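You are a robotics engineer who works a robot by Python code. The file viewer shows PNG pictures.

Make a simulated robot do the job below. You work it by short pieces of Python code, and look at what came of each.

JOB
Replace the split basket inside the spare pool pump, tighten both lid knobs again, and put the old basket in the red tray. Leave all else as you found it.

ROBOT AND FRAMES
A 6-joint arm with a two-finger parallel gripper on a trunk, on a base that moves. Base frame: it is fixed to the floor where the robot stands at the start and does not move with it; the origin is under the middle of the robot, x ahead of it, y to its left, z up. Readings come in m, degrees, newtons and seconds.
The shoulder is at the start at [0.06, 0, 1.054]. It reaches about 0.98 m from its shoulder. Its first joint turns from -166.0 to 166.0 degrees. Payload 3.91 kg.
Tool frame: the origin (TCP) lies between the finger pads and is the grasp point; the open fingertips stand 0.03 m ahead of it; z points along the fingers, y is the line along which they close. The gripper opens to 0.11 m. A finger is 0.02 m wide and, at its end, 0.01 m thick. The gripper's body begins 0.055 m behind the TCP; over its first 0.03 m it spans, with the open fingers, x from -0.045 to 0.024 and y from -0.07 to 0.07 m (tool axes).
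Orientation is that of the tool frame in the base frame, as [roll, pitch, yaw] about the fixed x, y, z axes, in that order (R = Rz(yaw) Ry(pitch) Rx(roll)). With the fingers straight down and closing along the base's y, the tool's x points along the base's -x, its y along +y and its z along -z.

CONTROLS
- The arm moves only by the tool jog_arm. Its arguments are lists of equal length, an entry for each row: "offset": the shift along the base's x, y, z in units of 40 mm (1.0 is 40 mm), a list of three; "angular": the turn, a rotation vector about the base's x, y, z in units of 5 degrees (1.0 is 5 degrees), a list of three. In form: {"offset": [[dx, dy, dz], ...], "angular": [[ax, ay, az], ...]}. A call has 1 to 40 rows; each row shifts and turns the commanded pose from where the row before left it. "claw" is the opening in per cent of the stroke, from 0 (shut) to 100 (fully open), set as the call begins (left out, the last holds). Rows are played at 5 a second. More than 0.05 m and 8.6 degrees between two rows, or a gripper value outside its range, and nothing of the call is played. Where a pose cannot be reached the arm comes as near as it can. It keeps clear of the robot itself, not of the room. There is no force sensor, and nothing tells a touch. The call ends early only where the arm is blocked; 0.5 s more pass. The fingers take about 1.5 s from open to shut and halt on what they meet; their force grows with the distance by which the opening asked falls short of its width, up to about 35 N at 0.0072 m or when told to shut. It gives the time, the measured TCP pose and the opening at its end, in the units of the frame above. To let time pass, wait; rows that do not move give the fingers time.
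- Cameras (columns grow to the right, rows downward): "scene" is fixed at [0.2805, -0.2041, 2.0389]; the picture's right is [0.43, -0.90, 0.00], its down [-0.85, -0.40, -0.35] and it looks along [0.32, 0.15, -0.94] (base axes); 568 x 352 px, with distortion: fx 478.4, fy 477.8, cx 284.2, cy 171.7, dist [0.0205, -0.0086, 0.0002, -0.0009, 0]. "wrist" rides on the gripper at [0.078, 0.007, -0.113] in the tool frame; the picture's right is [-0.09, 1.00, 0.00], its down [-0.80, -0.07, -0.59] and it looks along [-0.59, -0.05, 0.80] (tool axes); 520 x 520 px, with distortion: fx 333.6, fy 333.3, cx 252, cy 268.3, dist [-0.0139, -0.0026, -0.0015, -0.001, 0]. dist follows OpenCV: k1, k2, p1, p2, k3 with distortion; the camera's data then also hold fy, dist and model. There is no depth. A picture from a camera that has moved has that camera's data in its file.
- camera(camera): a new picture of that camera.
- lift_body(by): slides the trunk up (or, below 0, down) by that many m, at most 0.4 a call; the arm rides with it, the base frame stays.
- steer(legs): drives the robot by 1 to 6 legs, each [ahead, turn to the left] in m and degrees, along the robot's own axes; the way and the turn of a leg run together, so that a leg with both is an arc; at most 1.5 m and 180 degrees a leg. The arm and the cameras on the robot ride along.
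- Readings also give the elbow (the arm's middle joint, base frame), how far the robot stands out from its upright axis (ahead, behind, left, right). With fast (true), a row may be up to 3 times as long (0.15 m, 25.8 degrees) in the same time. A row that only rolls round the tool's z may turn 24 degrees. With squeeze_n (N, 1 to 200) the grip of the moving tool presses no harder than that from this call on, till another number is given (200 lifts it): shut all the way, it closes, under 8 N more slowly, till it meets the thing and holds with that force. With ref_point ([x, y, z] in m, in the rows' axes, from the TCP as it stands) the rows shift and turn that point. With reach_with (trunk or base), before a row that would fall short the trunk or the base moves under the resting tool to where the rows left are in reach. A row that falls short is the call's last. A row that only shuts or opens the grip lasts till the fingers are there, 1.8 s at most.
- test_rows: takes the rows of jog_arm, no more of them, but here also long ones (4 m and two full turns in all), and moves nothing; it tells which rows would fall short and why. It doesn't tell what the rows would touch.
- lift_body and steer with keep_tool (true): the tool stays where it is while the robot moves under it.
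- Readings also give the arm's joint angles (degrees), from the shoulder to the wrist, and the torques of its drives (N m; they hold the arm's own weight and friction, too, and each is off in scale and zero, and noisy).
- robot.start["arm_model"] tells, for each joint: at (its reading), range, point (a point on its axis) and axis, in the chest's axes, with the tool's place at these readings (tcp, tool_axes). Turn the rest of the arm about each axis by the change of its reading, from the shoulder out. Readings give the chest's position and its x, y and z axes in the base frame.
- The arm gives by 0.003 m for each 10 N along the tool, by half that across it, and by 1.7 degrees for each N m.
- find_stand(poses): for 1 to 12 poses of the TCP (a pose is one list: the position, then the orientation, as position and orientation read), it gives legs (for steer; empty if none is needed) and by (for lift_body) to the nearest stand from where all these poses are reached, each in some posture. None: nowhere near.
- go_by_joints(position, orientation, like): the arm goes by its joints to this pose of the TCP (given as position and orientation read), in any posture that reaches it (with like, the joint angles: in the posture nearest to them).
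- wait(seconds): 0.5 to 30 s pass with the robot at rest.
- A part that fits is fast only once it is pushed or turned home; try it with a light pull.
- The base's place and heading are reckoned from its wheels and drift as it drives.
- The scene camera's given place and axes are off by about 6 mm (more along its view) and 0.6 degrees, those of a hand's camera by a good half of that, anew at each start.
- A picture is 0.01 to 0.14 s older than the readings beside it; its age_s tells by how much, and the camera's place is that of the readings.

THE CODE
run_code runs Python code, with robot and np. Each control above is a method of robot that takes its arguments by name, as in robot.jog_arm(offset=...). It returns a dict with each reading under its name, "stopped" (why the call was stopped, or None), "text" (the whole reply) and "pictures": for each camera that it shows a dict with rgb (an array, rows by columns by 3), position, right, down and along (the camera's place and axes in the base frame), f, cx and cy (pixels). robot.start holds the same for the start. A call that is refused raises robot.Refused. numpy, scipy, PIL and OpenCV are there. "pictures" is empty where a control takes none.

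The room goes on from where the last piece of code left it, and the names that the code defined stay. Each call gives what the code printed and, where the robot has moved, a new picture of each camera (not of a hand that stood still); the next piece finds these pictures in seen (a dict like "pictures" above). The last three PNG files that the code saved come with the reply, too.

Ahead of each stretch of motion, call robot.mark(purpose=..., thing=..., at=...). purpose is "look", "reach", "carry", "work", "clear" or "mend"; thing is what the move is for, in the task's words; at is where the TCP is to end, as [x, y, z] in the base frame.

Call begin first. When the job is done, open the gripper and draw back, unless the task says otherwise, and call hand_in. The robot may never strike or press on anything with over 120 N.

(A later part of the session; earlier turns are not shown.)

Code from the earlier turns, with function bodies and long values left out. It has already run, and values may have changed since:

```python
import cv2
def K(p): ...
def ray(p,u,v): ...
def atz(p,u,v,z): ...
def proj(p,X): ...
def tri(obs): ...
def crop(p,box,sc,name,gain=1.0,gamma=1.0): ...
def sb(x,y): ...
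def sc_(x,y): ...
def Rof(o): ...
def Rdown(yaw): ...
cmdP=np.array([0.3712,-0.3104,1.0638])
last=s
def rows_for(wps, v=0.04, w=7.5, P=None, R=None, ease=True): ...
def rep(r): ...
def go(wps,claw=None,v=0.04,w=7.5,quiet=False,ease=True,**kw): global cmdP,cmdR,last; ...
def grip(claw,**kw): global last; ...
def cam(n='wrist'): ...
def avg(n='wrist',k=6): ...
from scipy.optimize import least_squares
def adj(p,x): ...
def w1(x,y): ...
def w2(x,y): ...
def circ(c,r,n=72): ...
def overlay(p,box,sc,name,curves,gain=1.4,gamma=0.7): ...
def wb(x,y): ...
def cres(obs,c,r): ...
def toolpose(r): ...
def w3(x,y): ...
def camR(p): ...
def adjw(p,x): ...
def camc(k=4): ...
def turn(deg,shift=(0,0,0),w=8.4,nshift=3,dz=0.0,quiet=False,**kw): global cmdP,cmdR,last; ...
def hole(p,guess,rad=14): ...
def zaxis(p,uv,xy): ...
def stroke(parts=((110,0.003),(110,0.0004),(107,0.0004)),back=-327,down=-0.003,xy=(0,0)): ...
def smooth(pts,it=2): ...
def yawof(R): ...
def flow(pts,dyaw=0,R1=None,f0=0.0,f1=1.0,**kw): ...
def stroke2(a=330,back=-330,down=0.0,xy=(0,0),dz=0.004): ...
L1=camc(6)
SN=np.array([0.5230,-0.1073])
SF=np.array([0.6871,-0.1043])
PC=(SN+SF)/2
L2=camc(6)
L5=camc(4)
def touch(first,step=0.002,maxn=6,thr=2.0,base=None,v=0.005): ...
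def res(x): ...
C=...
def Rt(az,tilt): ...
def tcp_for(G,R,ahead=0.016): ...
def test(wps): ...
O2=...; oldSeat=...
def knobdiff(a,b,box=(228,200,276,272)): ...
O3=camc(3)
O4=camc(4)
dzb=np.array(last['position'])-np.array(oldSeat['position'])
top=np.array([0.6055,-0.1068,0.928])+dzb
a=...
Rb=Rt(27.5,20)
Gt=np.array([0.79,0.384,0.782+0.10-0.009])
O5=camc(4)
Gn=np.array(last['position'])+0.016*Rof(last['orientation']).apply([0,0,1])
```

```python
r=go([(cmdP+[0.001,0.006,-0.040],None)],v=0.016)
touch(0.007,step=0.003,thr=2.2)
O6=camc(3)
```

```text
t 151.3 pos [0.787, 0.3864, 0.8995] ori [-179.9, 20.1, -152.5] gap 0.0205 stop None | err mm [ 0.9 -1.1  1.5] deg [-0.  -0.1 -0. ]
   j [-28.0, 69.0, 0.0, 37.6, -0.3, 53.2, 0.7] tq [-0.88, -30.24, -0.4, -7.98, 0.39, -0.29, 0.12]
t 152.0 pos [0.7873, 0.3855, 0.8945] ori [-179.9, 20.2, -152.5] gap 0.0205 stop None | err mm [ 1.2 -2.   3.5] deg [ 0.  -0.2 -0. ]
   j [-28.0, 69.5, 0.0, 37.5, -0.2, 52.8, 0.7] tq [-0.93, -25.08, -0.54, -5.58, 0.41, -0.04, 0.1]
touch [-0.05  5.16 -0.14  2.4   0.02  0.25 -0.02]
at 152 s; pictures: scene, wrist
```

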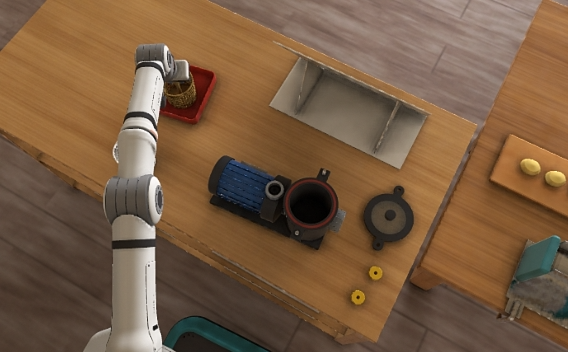

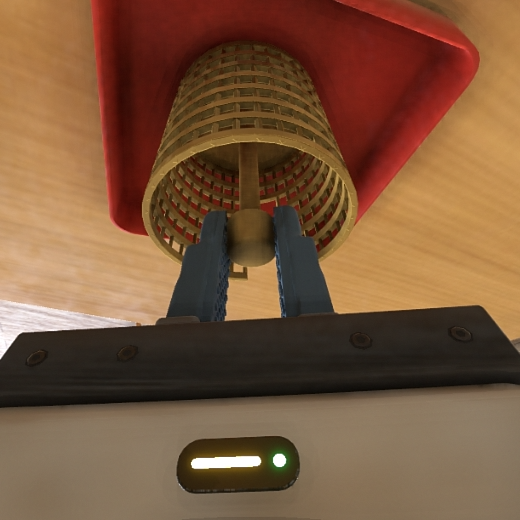

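```python
robot.mark(purpose='clear',thing='split basket',at=(cmdP+[0,0,0.06]).tolist())
grip(36)
Rn=Rt(35,0)
robot.mark(purpose='reach',thing='new basket',at=[0.560,0.393,0.89])
r=flow([cmdP+[-0.012,-0.006,0.11],[0.560,0.393,1.0],[0.560,0.393,0.94]],R1=Rn,f0=0.15,f1=0.85)
N1=camc(6);tn=np.array([0.560,0.393,0.882])
overlay(N1,(100,40,420,320),4,'a.png',[circ(tn,0.0107,36),circ(tn-[0,0,0.016],0.0475),circ(tn-[0,0,0.101],0.0415)],gain=1.0,gamma=1)
```

```text
t 152.8 pos [0.787, 0.3863, 0.8909] ori [-179.9, 20.2, -152.5] gap 0.0392 stop None | err mm [ 0.9 -1.2 -0.1] deg [ 0.  -0.2 -0. ]
   j [-28.0, 69.5, 0.0, 37.9, -0.2, 52.3, 0.7] tq [-1.18, -30.04, -0.45, -7.6, 0.33, -0.16, 0.16]
t 155.3 pos [0.5614, 0.3912, 0.9396] ori [-179.8, -0.2, -145.1] gap 0.0392 stop None | err mm [ 1.4 -1.8 -0.4] deg [-0.3  0.  -0.1]
   j [-38.1, 44.2, 0.0, 78.8, -0.2, 57.3, 3.2] tq [-0.84, -24.41, -0.38, -6.81, 0.46, 0.32, 0.1]
at 155 s; pictures: scene, wrist, a.png
```

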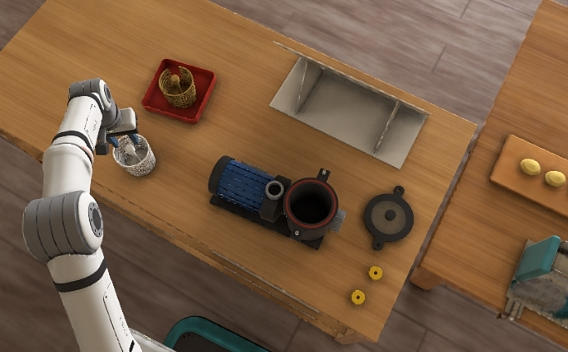

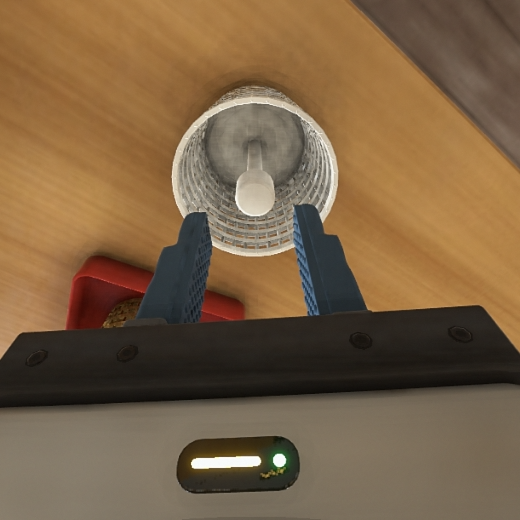

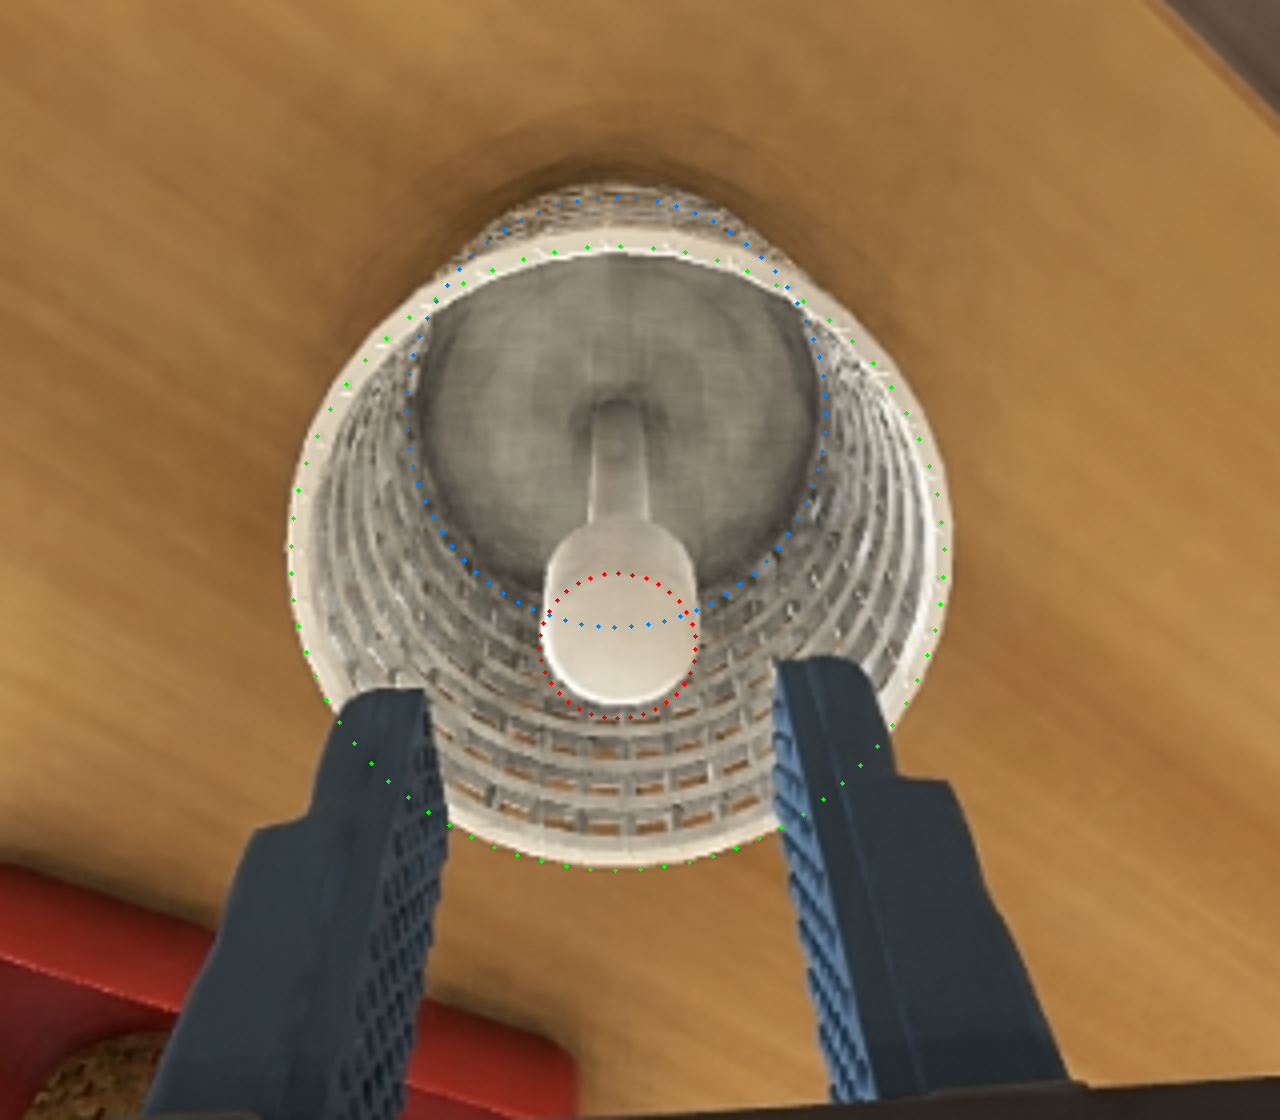

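```python
r=go([([0.5578,0.3928,0.890],None)],v=0.02)
r=grip(0)
newPick=dict(last);N2=camc(4)
robot.mark(purpose='carry',thing='new basket',at=[0.605,-0.106,0.936])
r=go([(cmdP+[0,0,0.02],None)],v=0.008,ease=False)
N3=camc(4);print(knobdiff(N2,N3))
a=np.hstack([N2['rgb'][70:320,130:380],N3['rgb'][70:320,130:380]])
crop({'rgb':a},(0,0,500,250),3,'a.png')
```

```text
t 156.5 pos [0.5594, 0.3902, 0.89] ori [-179.8, -0.2, -145.1] gap 0.0392 stop None | err mm [ 1.6 -2.6  0. ] deg [-0.3  0.  -0.1]
   j [-38.1, 47.6, 0.0, 80.8, -0.2, 51.8, 3.3] tq [-1.3, -24.82, -0.44, -5.86, 0.34, 0.23, 0.17]
t 157.2 pos [0.5596, 0.3903, 0.8897] ori [-179.9, -0.2, -145.1] gap 0.0201 stop None | err mm [ 1.8 -2.5 -0.3] deg [-0.2  0.1 -0.1]
   j [-38.1, 47.7, 0.0, 80.8, -0.2, 51.8, 3.3] tq [-1.19, -24.57, -0.46, -5.95, 0.38, 0.23, 0.15]
t 158.1 pos [0.5589, 0.3921, 0.9105] ori [-179.9, -0.2, -145.1] gap 0.0201 stop None | err mm [ 1.1 -0.7  0.5] deg [-0.2  0.1 -0.1]
   j [-38.2, 46.1, 0.0, 80.2, -0.2, 53.9, 3.4] tq [-1.26, -24.03, -0.45, -6.51, 0.35, 0.28, 0.17]
0.9534662725759026
at 158 s; pictures: scene, wrist, a.png
```

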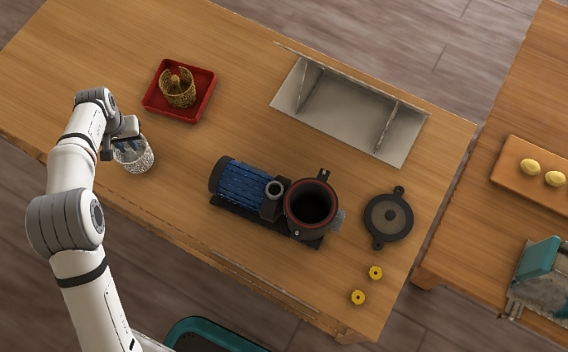

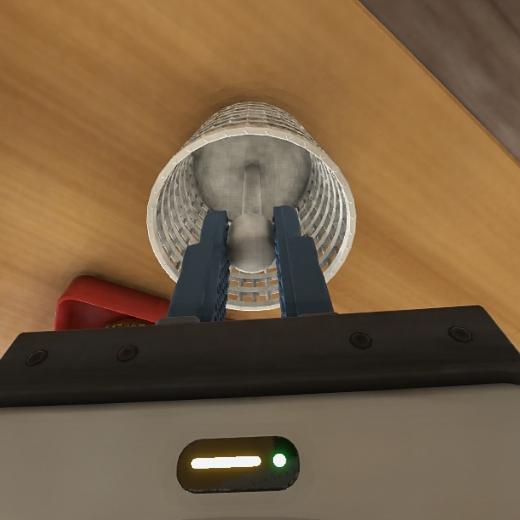

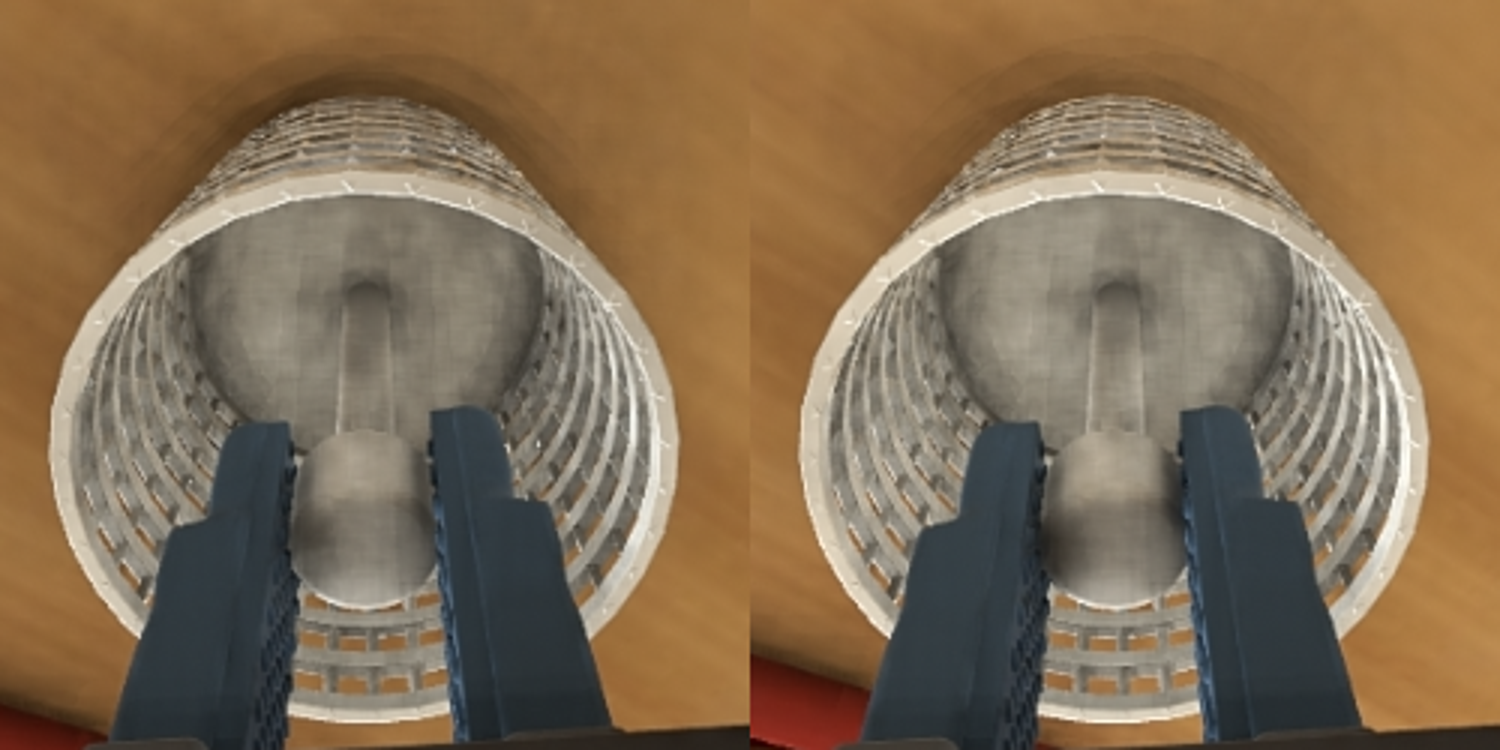

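```python
def n3(x,y): return 130+x/3-.33,70+y/3-.33
rim=[(N2,n3(*q)) for q in [(50,435),(62,360),(125,260),(230,195),(365,171),(500,200),(605,270),(665,365),(679,450),(660,540),(595,635),(465,710),(365,723),(300,716),(138,635),(70,535)]]
f=least_squares(lambda x:cres(rim,np.r_[x[:2],0.866],x[2]),[0.558,0.392,0.047]);print(f.x,np.round(f.fun,1))
f2=least_squares(lambda x:cres(rim,np.r_[x[:2],0.868],x[2]),[0.558,0.392,0.047]);print(f2.x)
offB=np.r_[f.x[:2],0]-np.r_[newPick['position'][:2],0];print('offset',offB, 'stem foot',atz(N2,*n3(367,302),0.783))
tgt=np.r_[PC,0]-offB-[0.0008,-0.0005,0]
r=flow([[0.558,0.392,1.11],[tgt[0],tgt[1],1.115],[tgt[0],tgt[1],1.062]],v=0.04)
N4=camc(5);P=np.array(last['position'])
overlay(N4,(100,40,420,320),4,'a.png',[circ(np.r_[PC,0.940],0.049),circ(np.r_[PC,0.940],0.059),circ(P+offB-[0,0,0.1105],0.0415)],gain=1.2)
```

```text
[0.5598 0.3914 0.0482] [ 0.1  0.4  0.5  0.  -0.3 -0.4 -0.1  0.1  0.1 -0.   0.   0.3  0.  -0.2
 -0.3 -0.4]
[0.5588 0.3908 0.0474]
offset [0.0002 0.0011 0.    ] stem foot [0.5587 0.3908 0.783 ]
t 162.2 pos [0.6053, -0.1078, 1.0621] ori [-179.9, -0.1, -145.1] gap 0.0201 stop None | err mm [ 1.3 -1.4  0.1] deg [-0.1  0.  -0.1]
   j [11.2, 25.6, 0.0, 90.8, -0.1, 63.6, -46.0] tq [-1.3, -20.02, -0.27, -7.05, 0.4, 0.24, 0.18]
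at 162 s; pictures: scene, wrist, a.png
```

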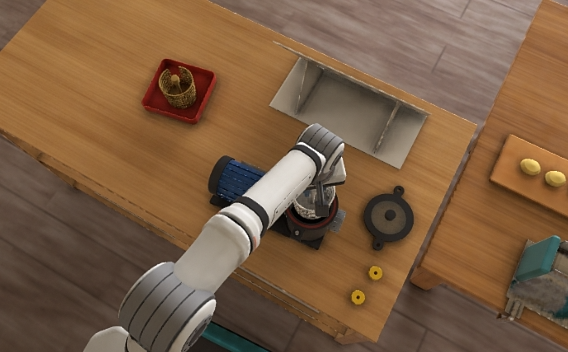

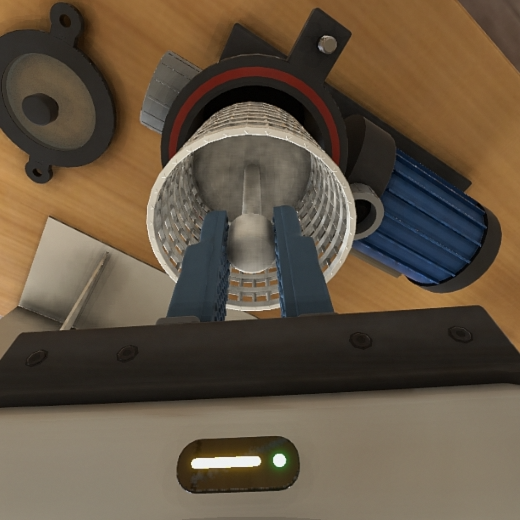

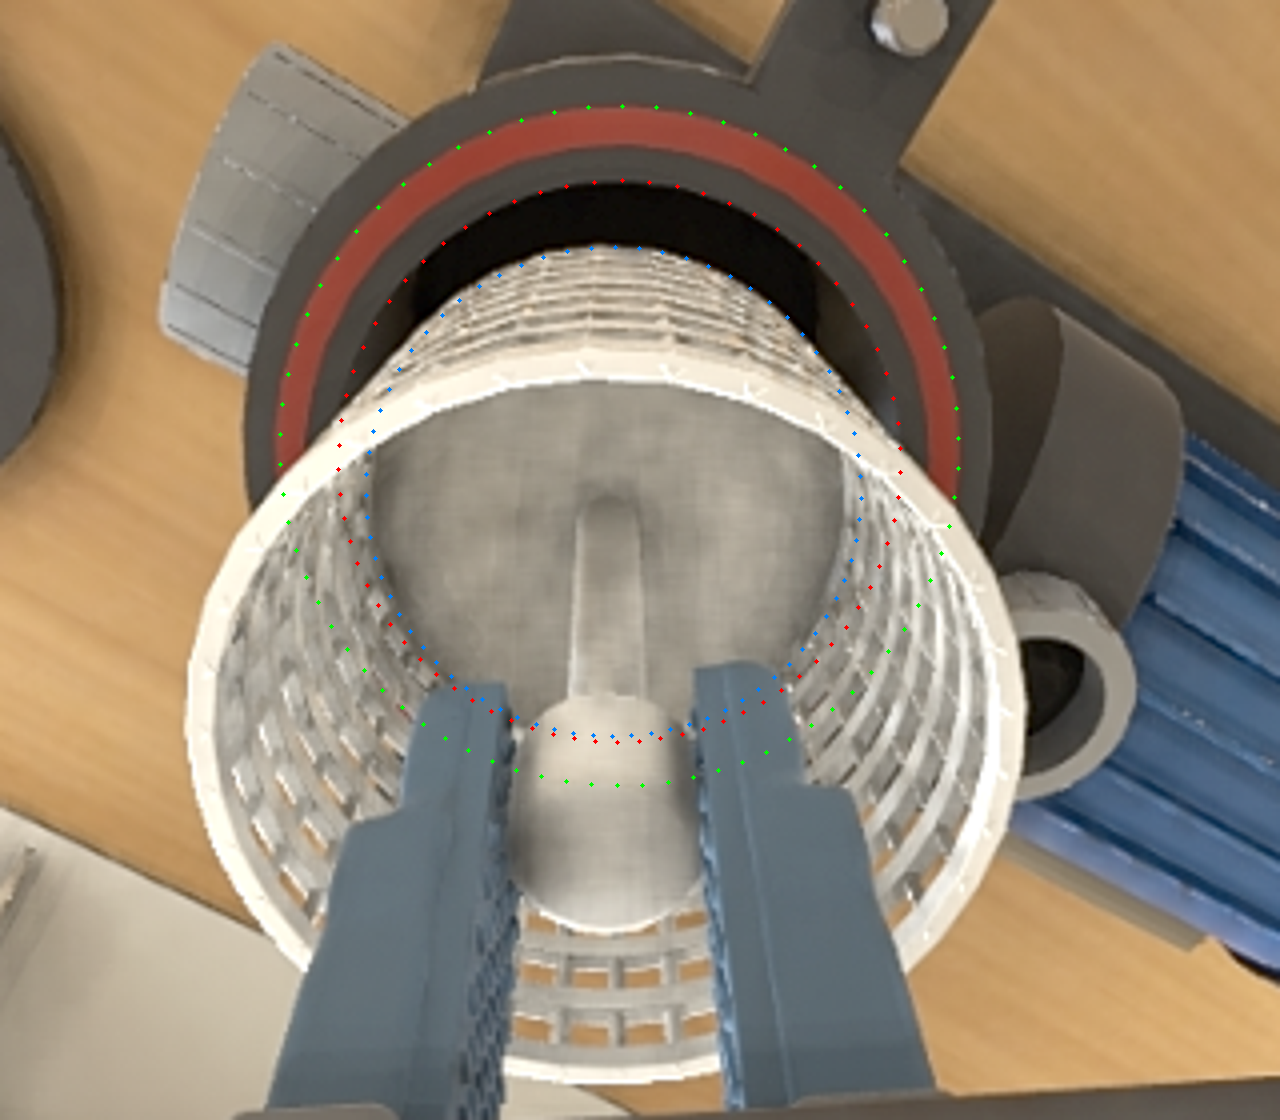

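```python
r=go([(cmdP+[-0.0002,0.0008,-0.092],None)],v=0.016)
N5=camc(4);crop(N5,(100,60,420,320),4,'a.png',gain=1.3,gamma=0.7)
```

```text
t 163.9 pos [0.6064, -0.1085, 0.97] ori [-179.9, -0.1, -145.1] gap 0.0201 stop None | err mm [ 2.6 -2.9 -0. ] deg [-0.1  0.  -0.1]
   j [11.1, 31.6, 0.0, 96.6, -0.1, 51.8, -45.9] tq [-1.1, -21.09, -0.42, -6.23, 0.34, 0.3, 0.12]
at 164 s; pictures: scene, wrist, a.png
```

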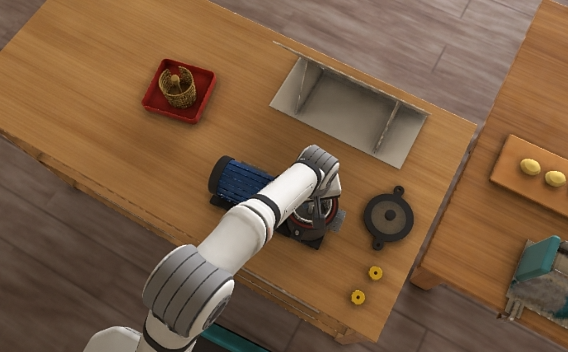

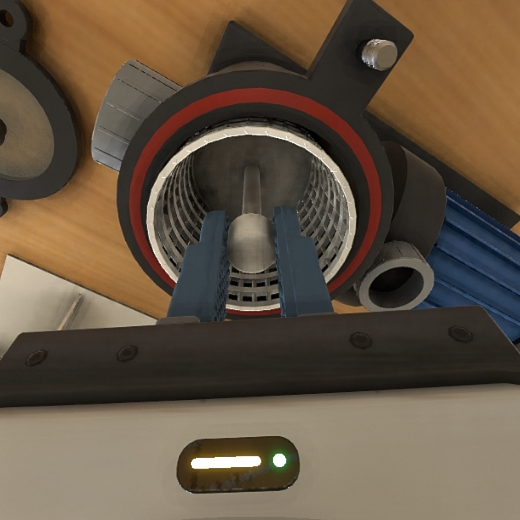

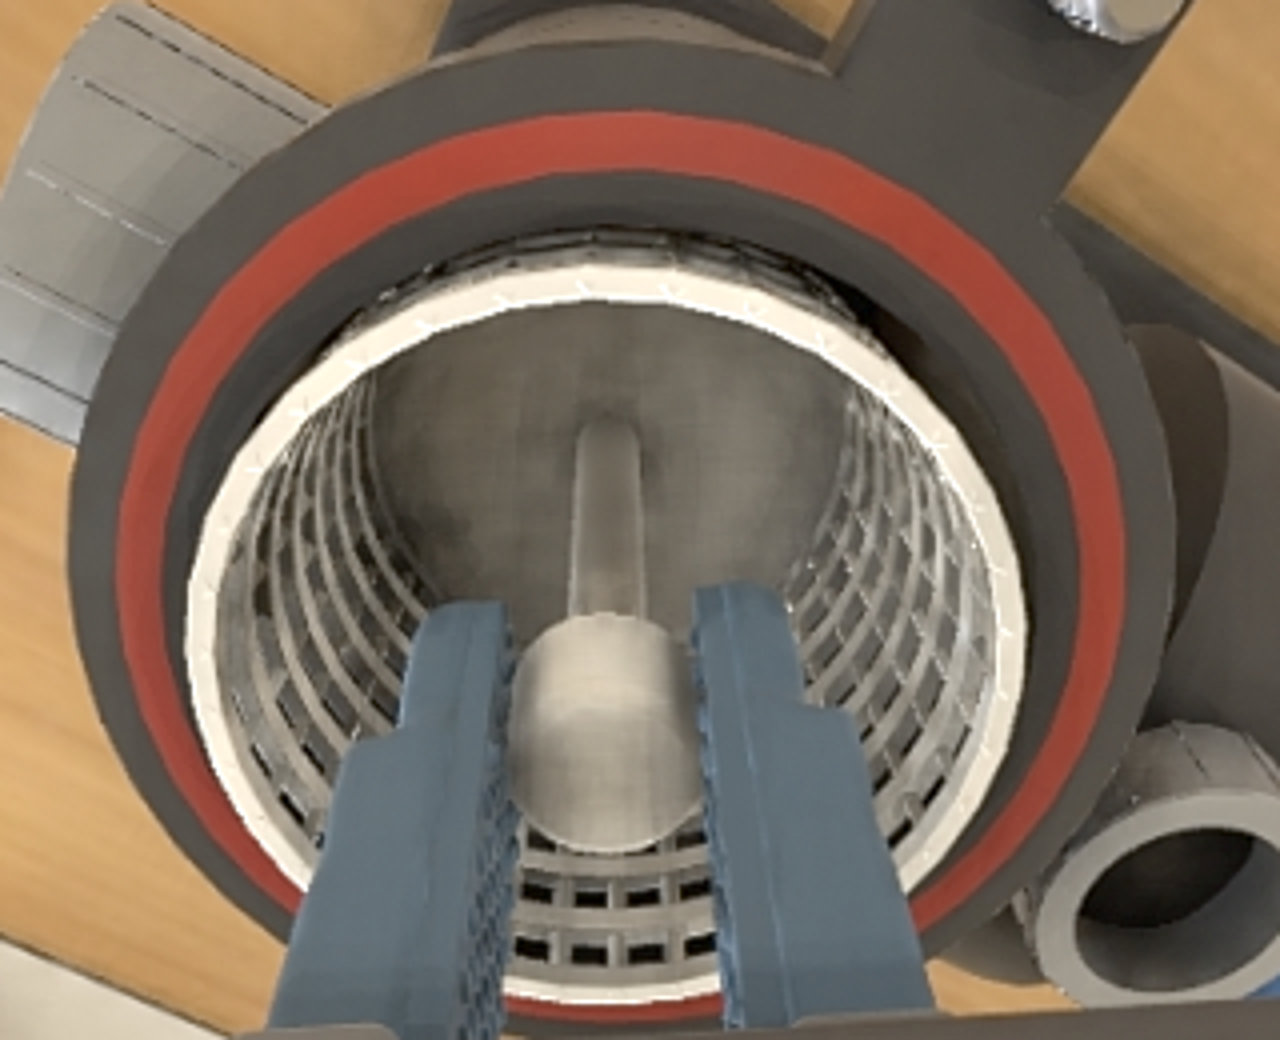

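```python
r=go([(cmdP+[-0.0011,0.0015,-0.003],None),(cmdP+[-0.0011,0.0015,-0.028],None)],v=0.005,ease=False)
b=last['joint torques']
if abs(last['position'][2]-cmdP[2])<0.003: touch(0.006,step=0.003,thr=2.0)
N6=camc(4);crop(N6,(100,60,420,320),4,'a.png',gain=1.3,gamma=0.7)
```

```text
t 165.4 pos [0.6043, -0.1051, 0.9425] ori [-179.9, -0.1, -145.1] gap 0.0201 stop None | err mm [ 1.6 -1.   0.5] deg [-0.1  0.  -0.1]
   j [11.0, 33.7, 0.0, 98.1, -0.1, 48.2, -45.8] tq [-1.51, -21.13, -0.44, -6.23, 0.27, 0.31, 0.19]
t 166.3 pos [0.6038, -0.1049, 0.9368] ori [-180.0, -0.1, -145.1] gap 0.0201 stop None | err mm [ 1.1 -0.8  0.8] deg [-0.1  0.1 -0.1]
   j [10.9, 34.2, 0.0, 98.3, -0.1, 47.5, -45.7] tq [-1.29, -20.76, -0.51, -6.19, 0.34, 0.33, 0.16]
t 166.6 pos [0.6041, -0.1053, 0.9345] ori [-179.9, -0.1, -145.1] gap 0.0201 stop None | err mm [ 1.4 -1.2  1.5] deg [-0.1  0.  -0.1]
   j [10.9, 34.3, 0.0, 98.5, -0.1, 47.2, -45.7] tq [-0.83, -18.38, -0.4, -4.99, 0.16, 0.15, 0.18]
touch [ 0.68  2.75  0.04  1.24 -0.11 -0.16 -0.01]
at 167 s; pictures: scene, wrist, a.png
```

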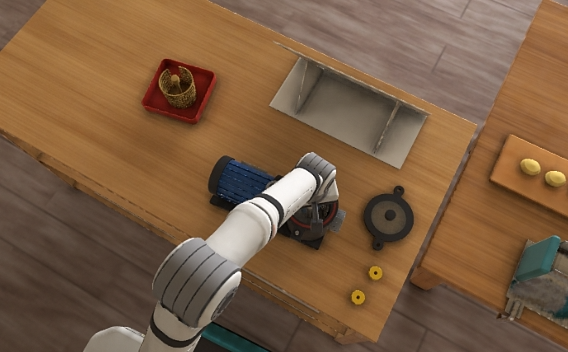

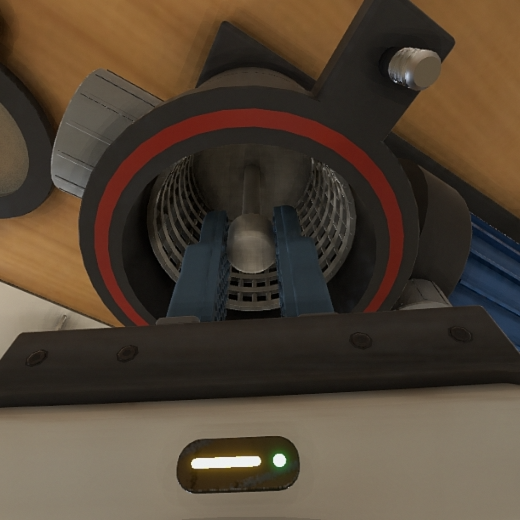

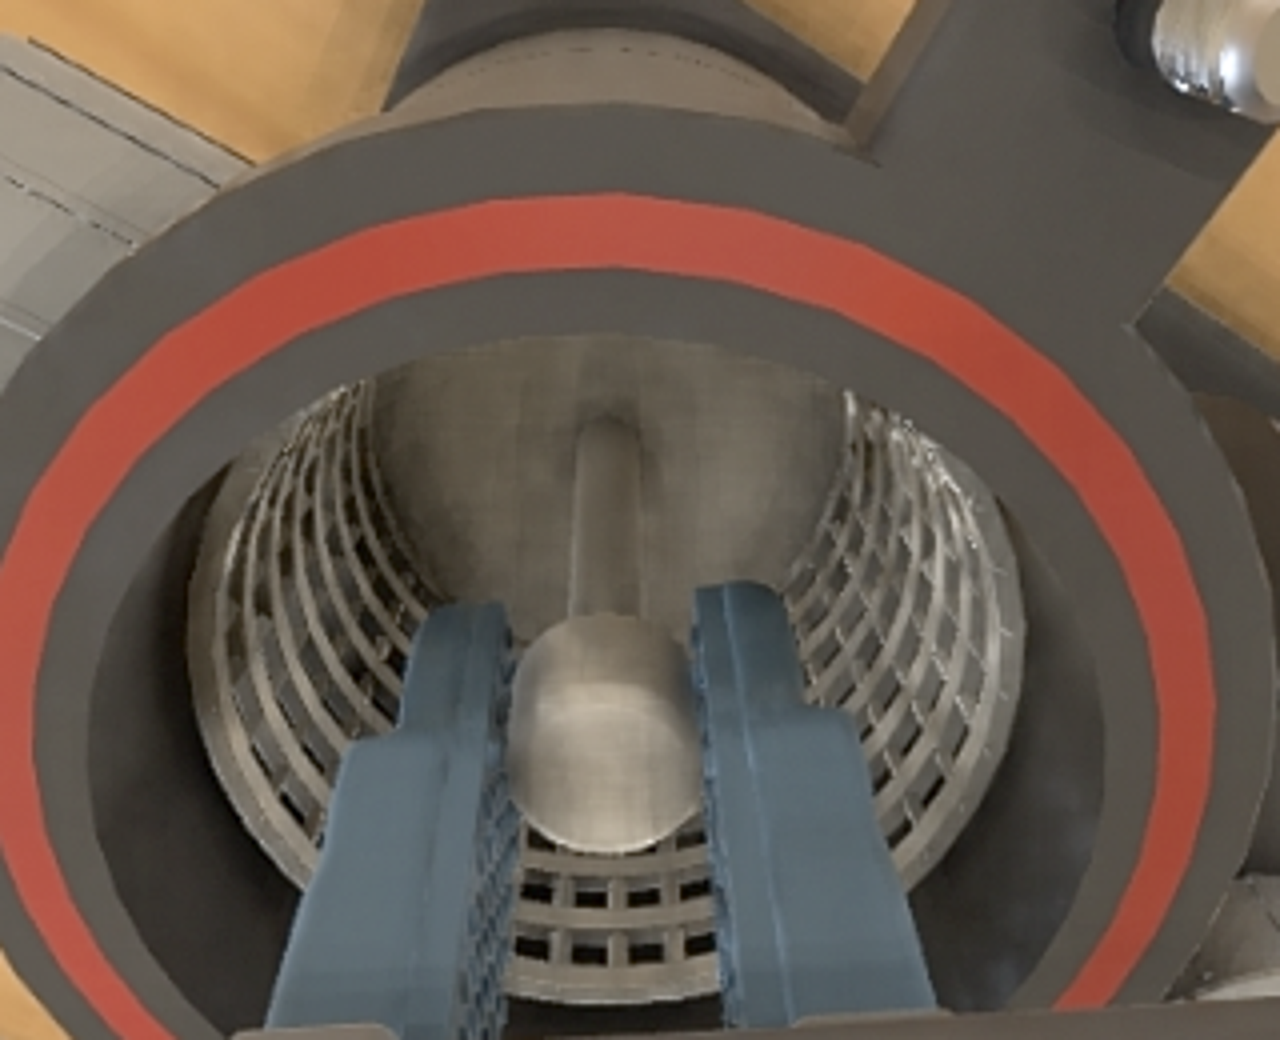

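```python
robot.mark(purpose='clear',thing='new basket',at=[0.604,-0.105,1.02])
grip(33)
robot.mark(purpose='reach',thing='pump lid',at=[0.701,-0.2958,0.832])
r=flow([cmdP+[0,0,0.06],cmdP+[0,0,0.115],[0.70,-0.295,1.04],[0.70,-0.295,0.865]],R1=Rdown(-89),f0=0.15,f1=0.85,claw=33)
L8=camc(5);lc=np.array([0.7011,-0.2958,0.8322-0.9853+0.948])+np.r_[PC-np.array([0.6058,-0.1062]),0]
overlay(L8,(60,40,460,320),4,'a.png',[circ(lc,0.065),circ(lc+[0,0,0.028],0.013),circ(lc+np.r_[SN-PC,0],0.005,16),circ(lc+np.r_[SF-PC,0],0.005,16)],gain=1.5)
S3=avg('scene',3);crop(S3,(270,160,360,250),8,'b.png',gain=1.4,gamma=0.7)
```

```text
t 167.4 pos [0.604, -0.1044, 0.9334] ori [-179.9, -0.1, -145.1] gap 0.0364 stop None | err mm [ 1.3 -0.3  0.4] deg [-0.1  0.  -0.1]
   j [10.9, 34.4, 0.0, 98.5, -0.2, 47.1, -45.7] tq [-1.02, -20.38, -0.43, -5.96, 0.39, 0.14, 0.09]
t 170.4 pos [0.7029, -0.2956, 0.8661] ori [-179.8, 0.1, -89.0] gap 0.0364 stop None | err mm [ 2.9 -0.6  1.1] deg [ 0.1 -0.2 -0. ]
   j [24.9, 60.2, 0.0, 59.3, 0.2, 60.4, -115.9] tq [-1.45, -28.01, -0.39, -6.67, 0.35, 0.12, 0.21]
at 170 s; pictures: scene, wrist, a.png, b.png
```

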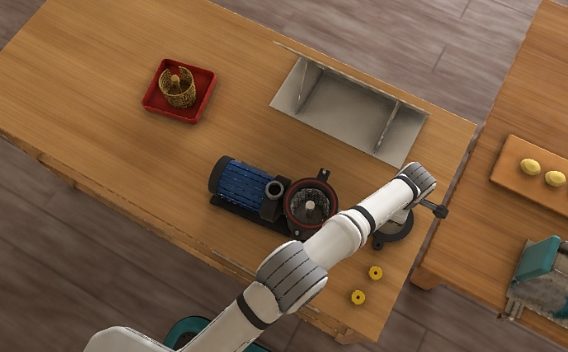

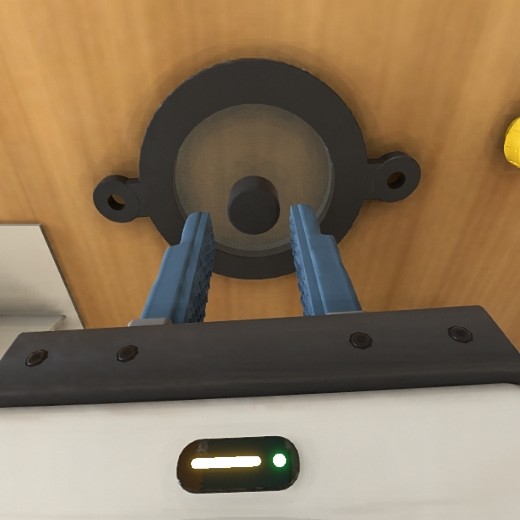

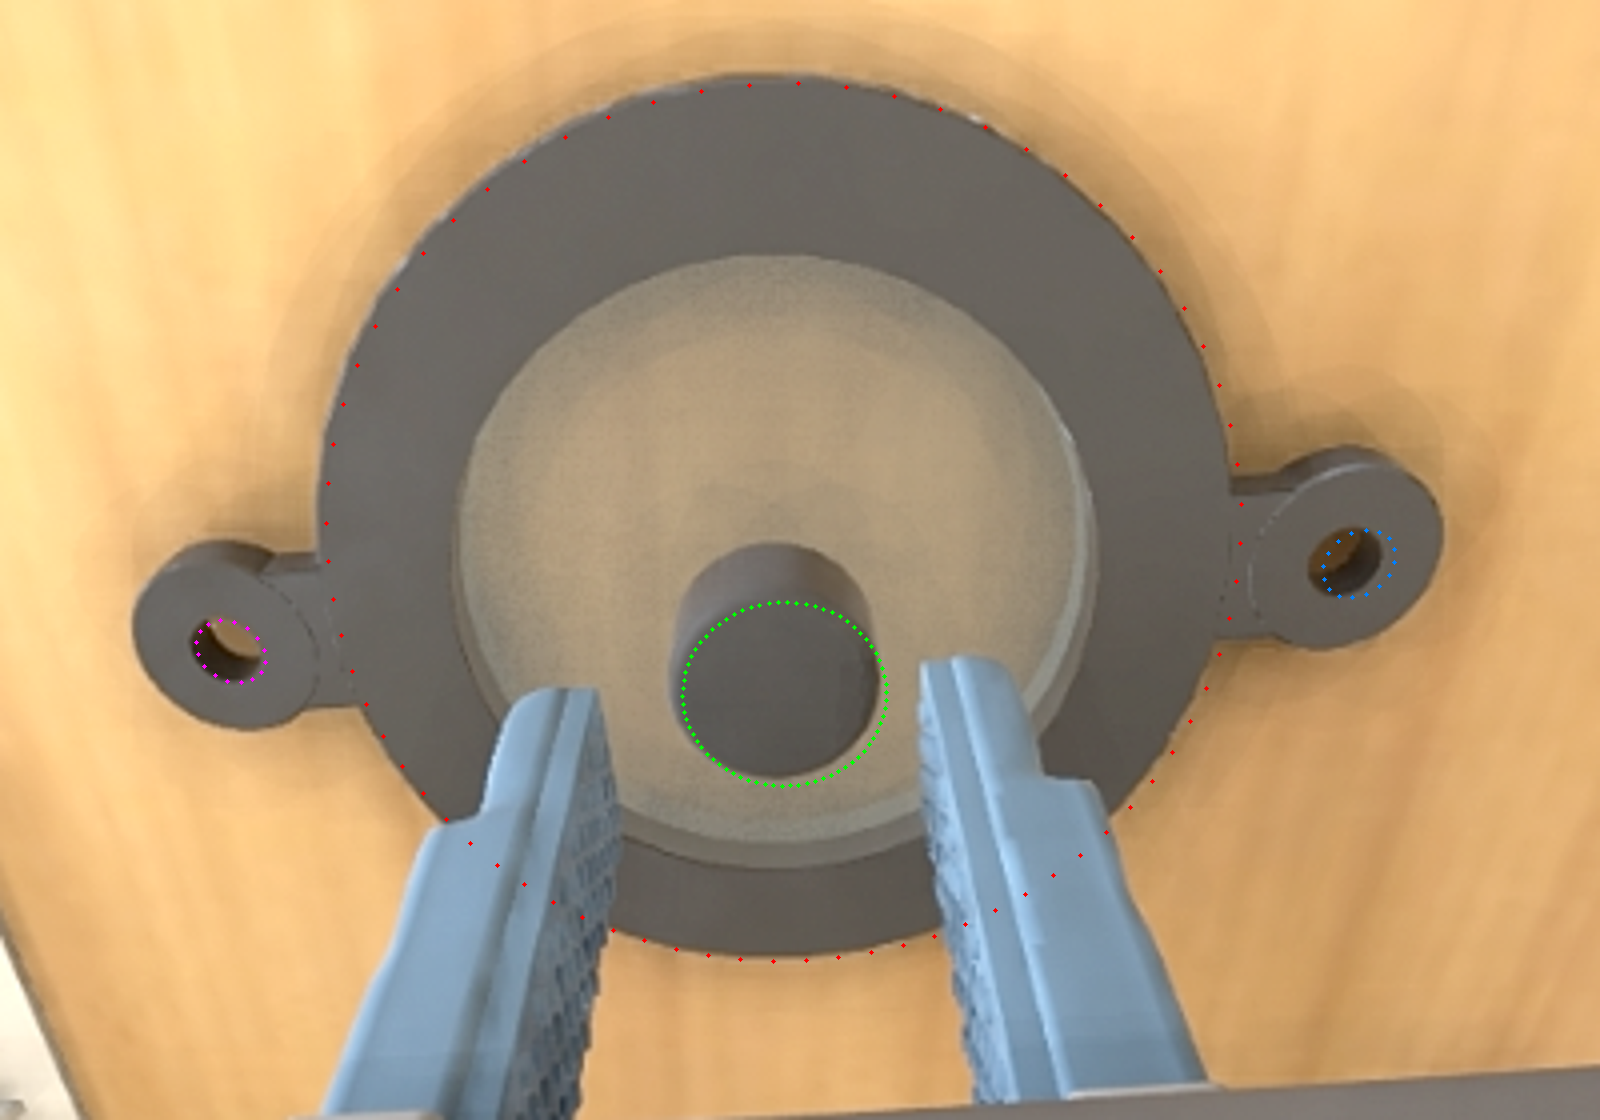

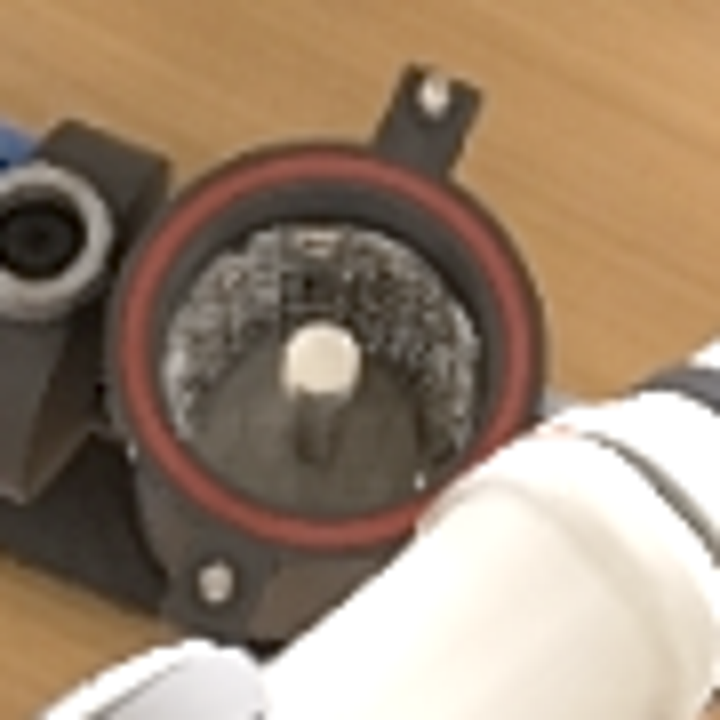

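```python
r=go([([0.6997,-0.2952,0.831],None)],v=0.016)
r=grip(0)
L9=camc(4)
robot.mark(purpose='carry',thing='pump lid',at=[0.605,-0.106,0.985])
r=go([(cmdP+[0,0,0.015],None)],v=0.005,ease=False)
L10=camc(5)
a=np.vstack([L5['rgb'][150:280,50:470],L9['rgb'][150:280,50:470],L10['rgb'][150:280,50:470]])
crop({'rgb':a},(0,0,420,390),4,'a.png',gain=1.6,gamma=0.7)
```

```text
t 171.6 pos [0.7016, -0.2974, 0.8302] ori [-179.8, 0.1, -89.1] gap 0.0364 stop None | err mm [ 1.9 -2.2 -0.8] deg [ 0.1 -0.2 -0.1]
   j [24.9, 63.0, 0.0, 59.4, 0.2, 57.5, -115.9] tq [-1.24, -28.32, -0.36, -6.64, 0.31, 0.16, 0.16]
t 172.4 pos [0.7024, -0.2965, 0.8302] ori [-179.9, 0.1, -89.1] gap 0.0268 stop None | err mm [ 2.7 -1.3 -0.8] deg [ 0.1 -0.1 -0.1]
   j [24.9, 63.0, 0.0, 59.3, 0.2, 57.7, -115.9] tq [-1.21, -27.93, -0.49, -6.87, 0.35, 0.12, 0.16]
t 173.5 pos [0.7007, -0.2961, 0.8472] ori [-179.8, 0.1, -89.1] gap 0.0268 stop None | err mm [ 1.  -0.9  1.2] deg [ 0.1 -0.2 -0.1]
   j [24.8, 61.5, 0.0, 59.8, 0.2, 58.6, -115.8] tq [-1.27, -28.27, -0.36, -7.46, 0.37, 0.25, 0.14]
at 173 s; pictures: scene, wrist, a.png
```

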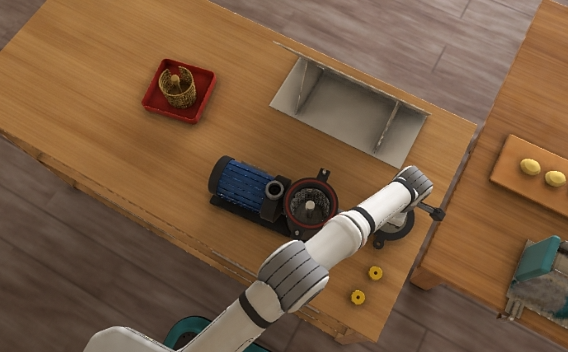

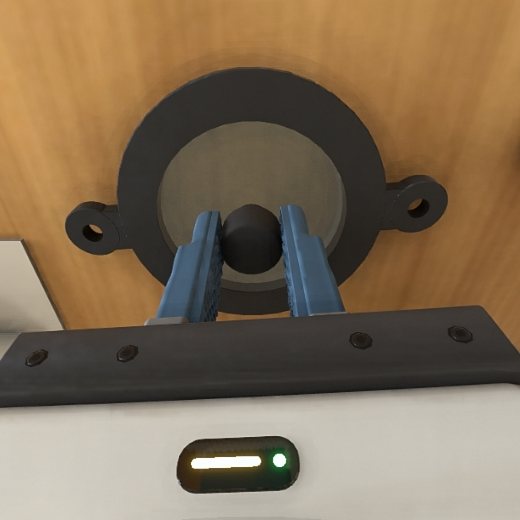

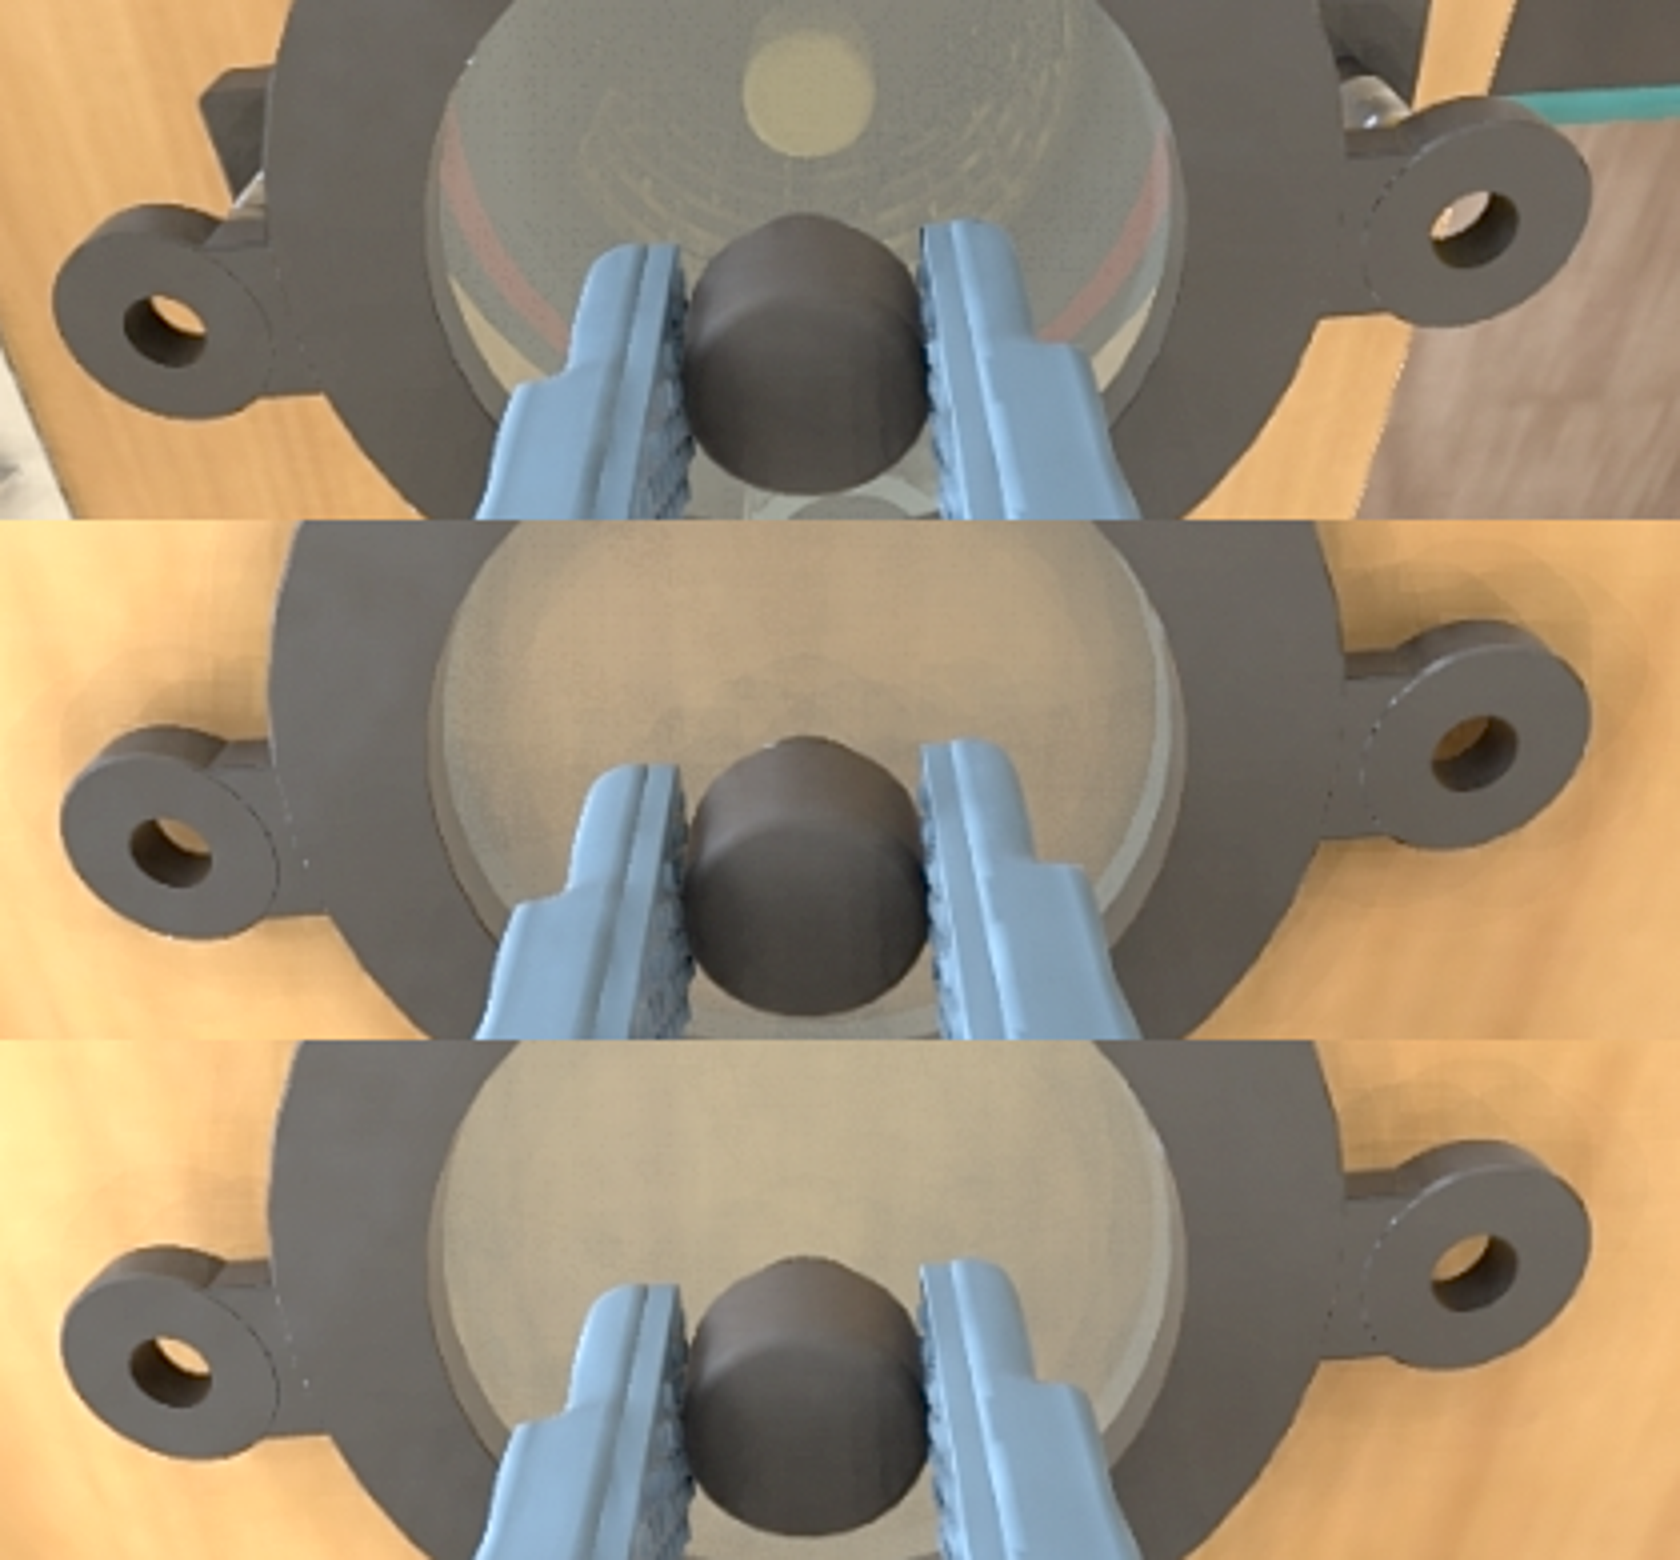

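```python
r=flow([[0.70,-0.295,1.05],[0.6047,-0.105,1.055],[0.6047,-0.105,1.012]],v=0.032)
L11=camc(6)
a=np.vstack([L1['rgb'][120:260,50:470],L11['rgb'][120:260,50:470]])
crop({'rgb':a},(0,0,420,280),4,'a.png',gain=1.8,gamma=0.7)
def match(ref,cur,uv,h=9,sr=14,guess=None):
    g=lambda p:cv2.resize(np.log(p['rgb'].astype(np.float32).mean(2)+8),None,fx=4,fy=4,interpolation=cv2.INTER_CUBIC)
    A,B=g(ref),g(cur);u,v=int(round(uv[0]*4+1.5)),int(round(uv[1]*4+1.5))
    gu,gv=(u,v) if guess is None else (int(round(guess[0]*4+1.5)),int(round(guess[1]*4+1.5)))
    T=A[v-4*h:v+4*h+1,u-4*h:u+4*h+1];m=4*(h+sr);v0=max(gv-m,0);u0=max(gu-m,0);Wn=B[v0:gv+m+1,u0:gu+m+1]
    c=cv2.matchTemplate(Wn,T,cv2.TM_CCOEFF_NORMED);_,mx,_,l=cv2.minMaxLoc(c)
    return np.array(uv)+(np.array([u0+l[0]+4*h,v0+l[1]+4*h])-[u,v])/4,round(mx,3)
feats=[((412.5,151),0.930),((97.5,179.5),0.930),((289,10),0.90),((190,18.5),0.90),((322,55),0.787),((172.5,69.5),0.787)]
def handerr(cur,ref=L1):
    for uv,z in feats:
        X=atz(ref,*uv,z);g=proj(cur,X)[0]
        m,sc=match(ref,cur,uv,h=6,sr=5,guess=g);print(uv,sc,'true-minus-read mm',np.round((X-atz(cur,*m,z))[:2]*1000,1))
handerr(L11);print('seated');handerr(L2)
```

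```text
t 176.8 pos [0.6077, -0.1063, 1.0118] ori [-179.9, 0.1, -89.1] gap 0.0268 stop None | err mm [ 3.  -1.3 -0.2] deg [ 0.1 -0.1 -0.1]
   j [11.1, 28.8, 0.0, 94.2, 0.2, 56.9, -102.1] tq [-1.17, -21.06, -0.45, -7.3, 0.26, 0.29, 0.15]
(412.5, 151) 0.996 true-minus-read mm [ 0.5 -0.6]
(97.5, 179.5) 0.988 true-minus-read mm [0.4 0.4]
(289, 10) 0.902 true-minus-read mm [0.9 0. ]
(190, 18.5) 0.768 true-minus-read mm [ 0.5 -0.4]
(322, 55) 0.994 true-minus-read mm [ 1.1 -0.1]
(172.5, 69.5) 0.992 true-minus-read mm [1.2 0.8]
seated
(412.5, 151) 0.993 true-minus-read mm [0.3 0.8]
(97.5, 179.5) 0.987 true-minus-read mm [0.3 1.3]
(289, 10) 0.892 true-minus-read mm [0.3 0.9]
(190, 18.5) 0.867 true-minus-read mm [0.3 1.2]
(322, 55) 0.992 true-minus-read mm [0.9 1.3]
(172.5, 69.5) 0.996 true-minus-read mm [0.2 1.3]
at 177 s; pictures: scene, wrist, a.png
```

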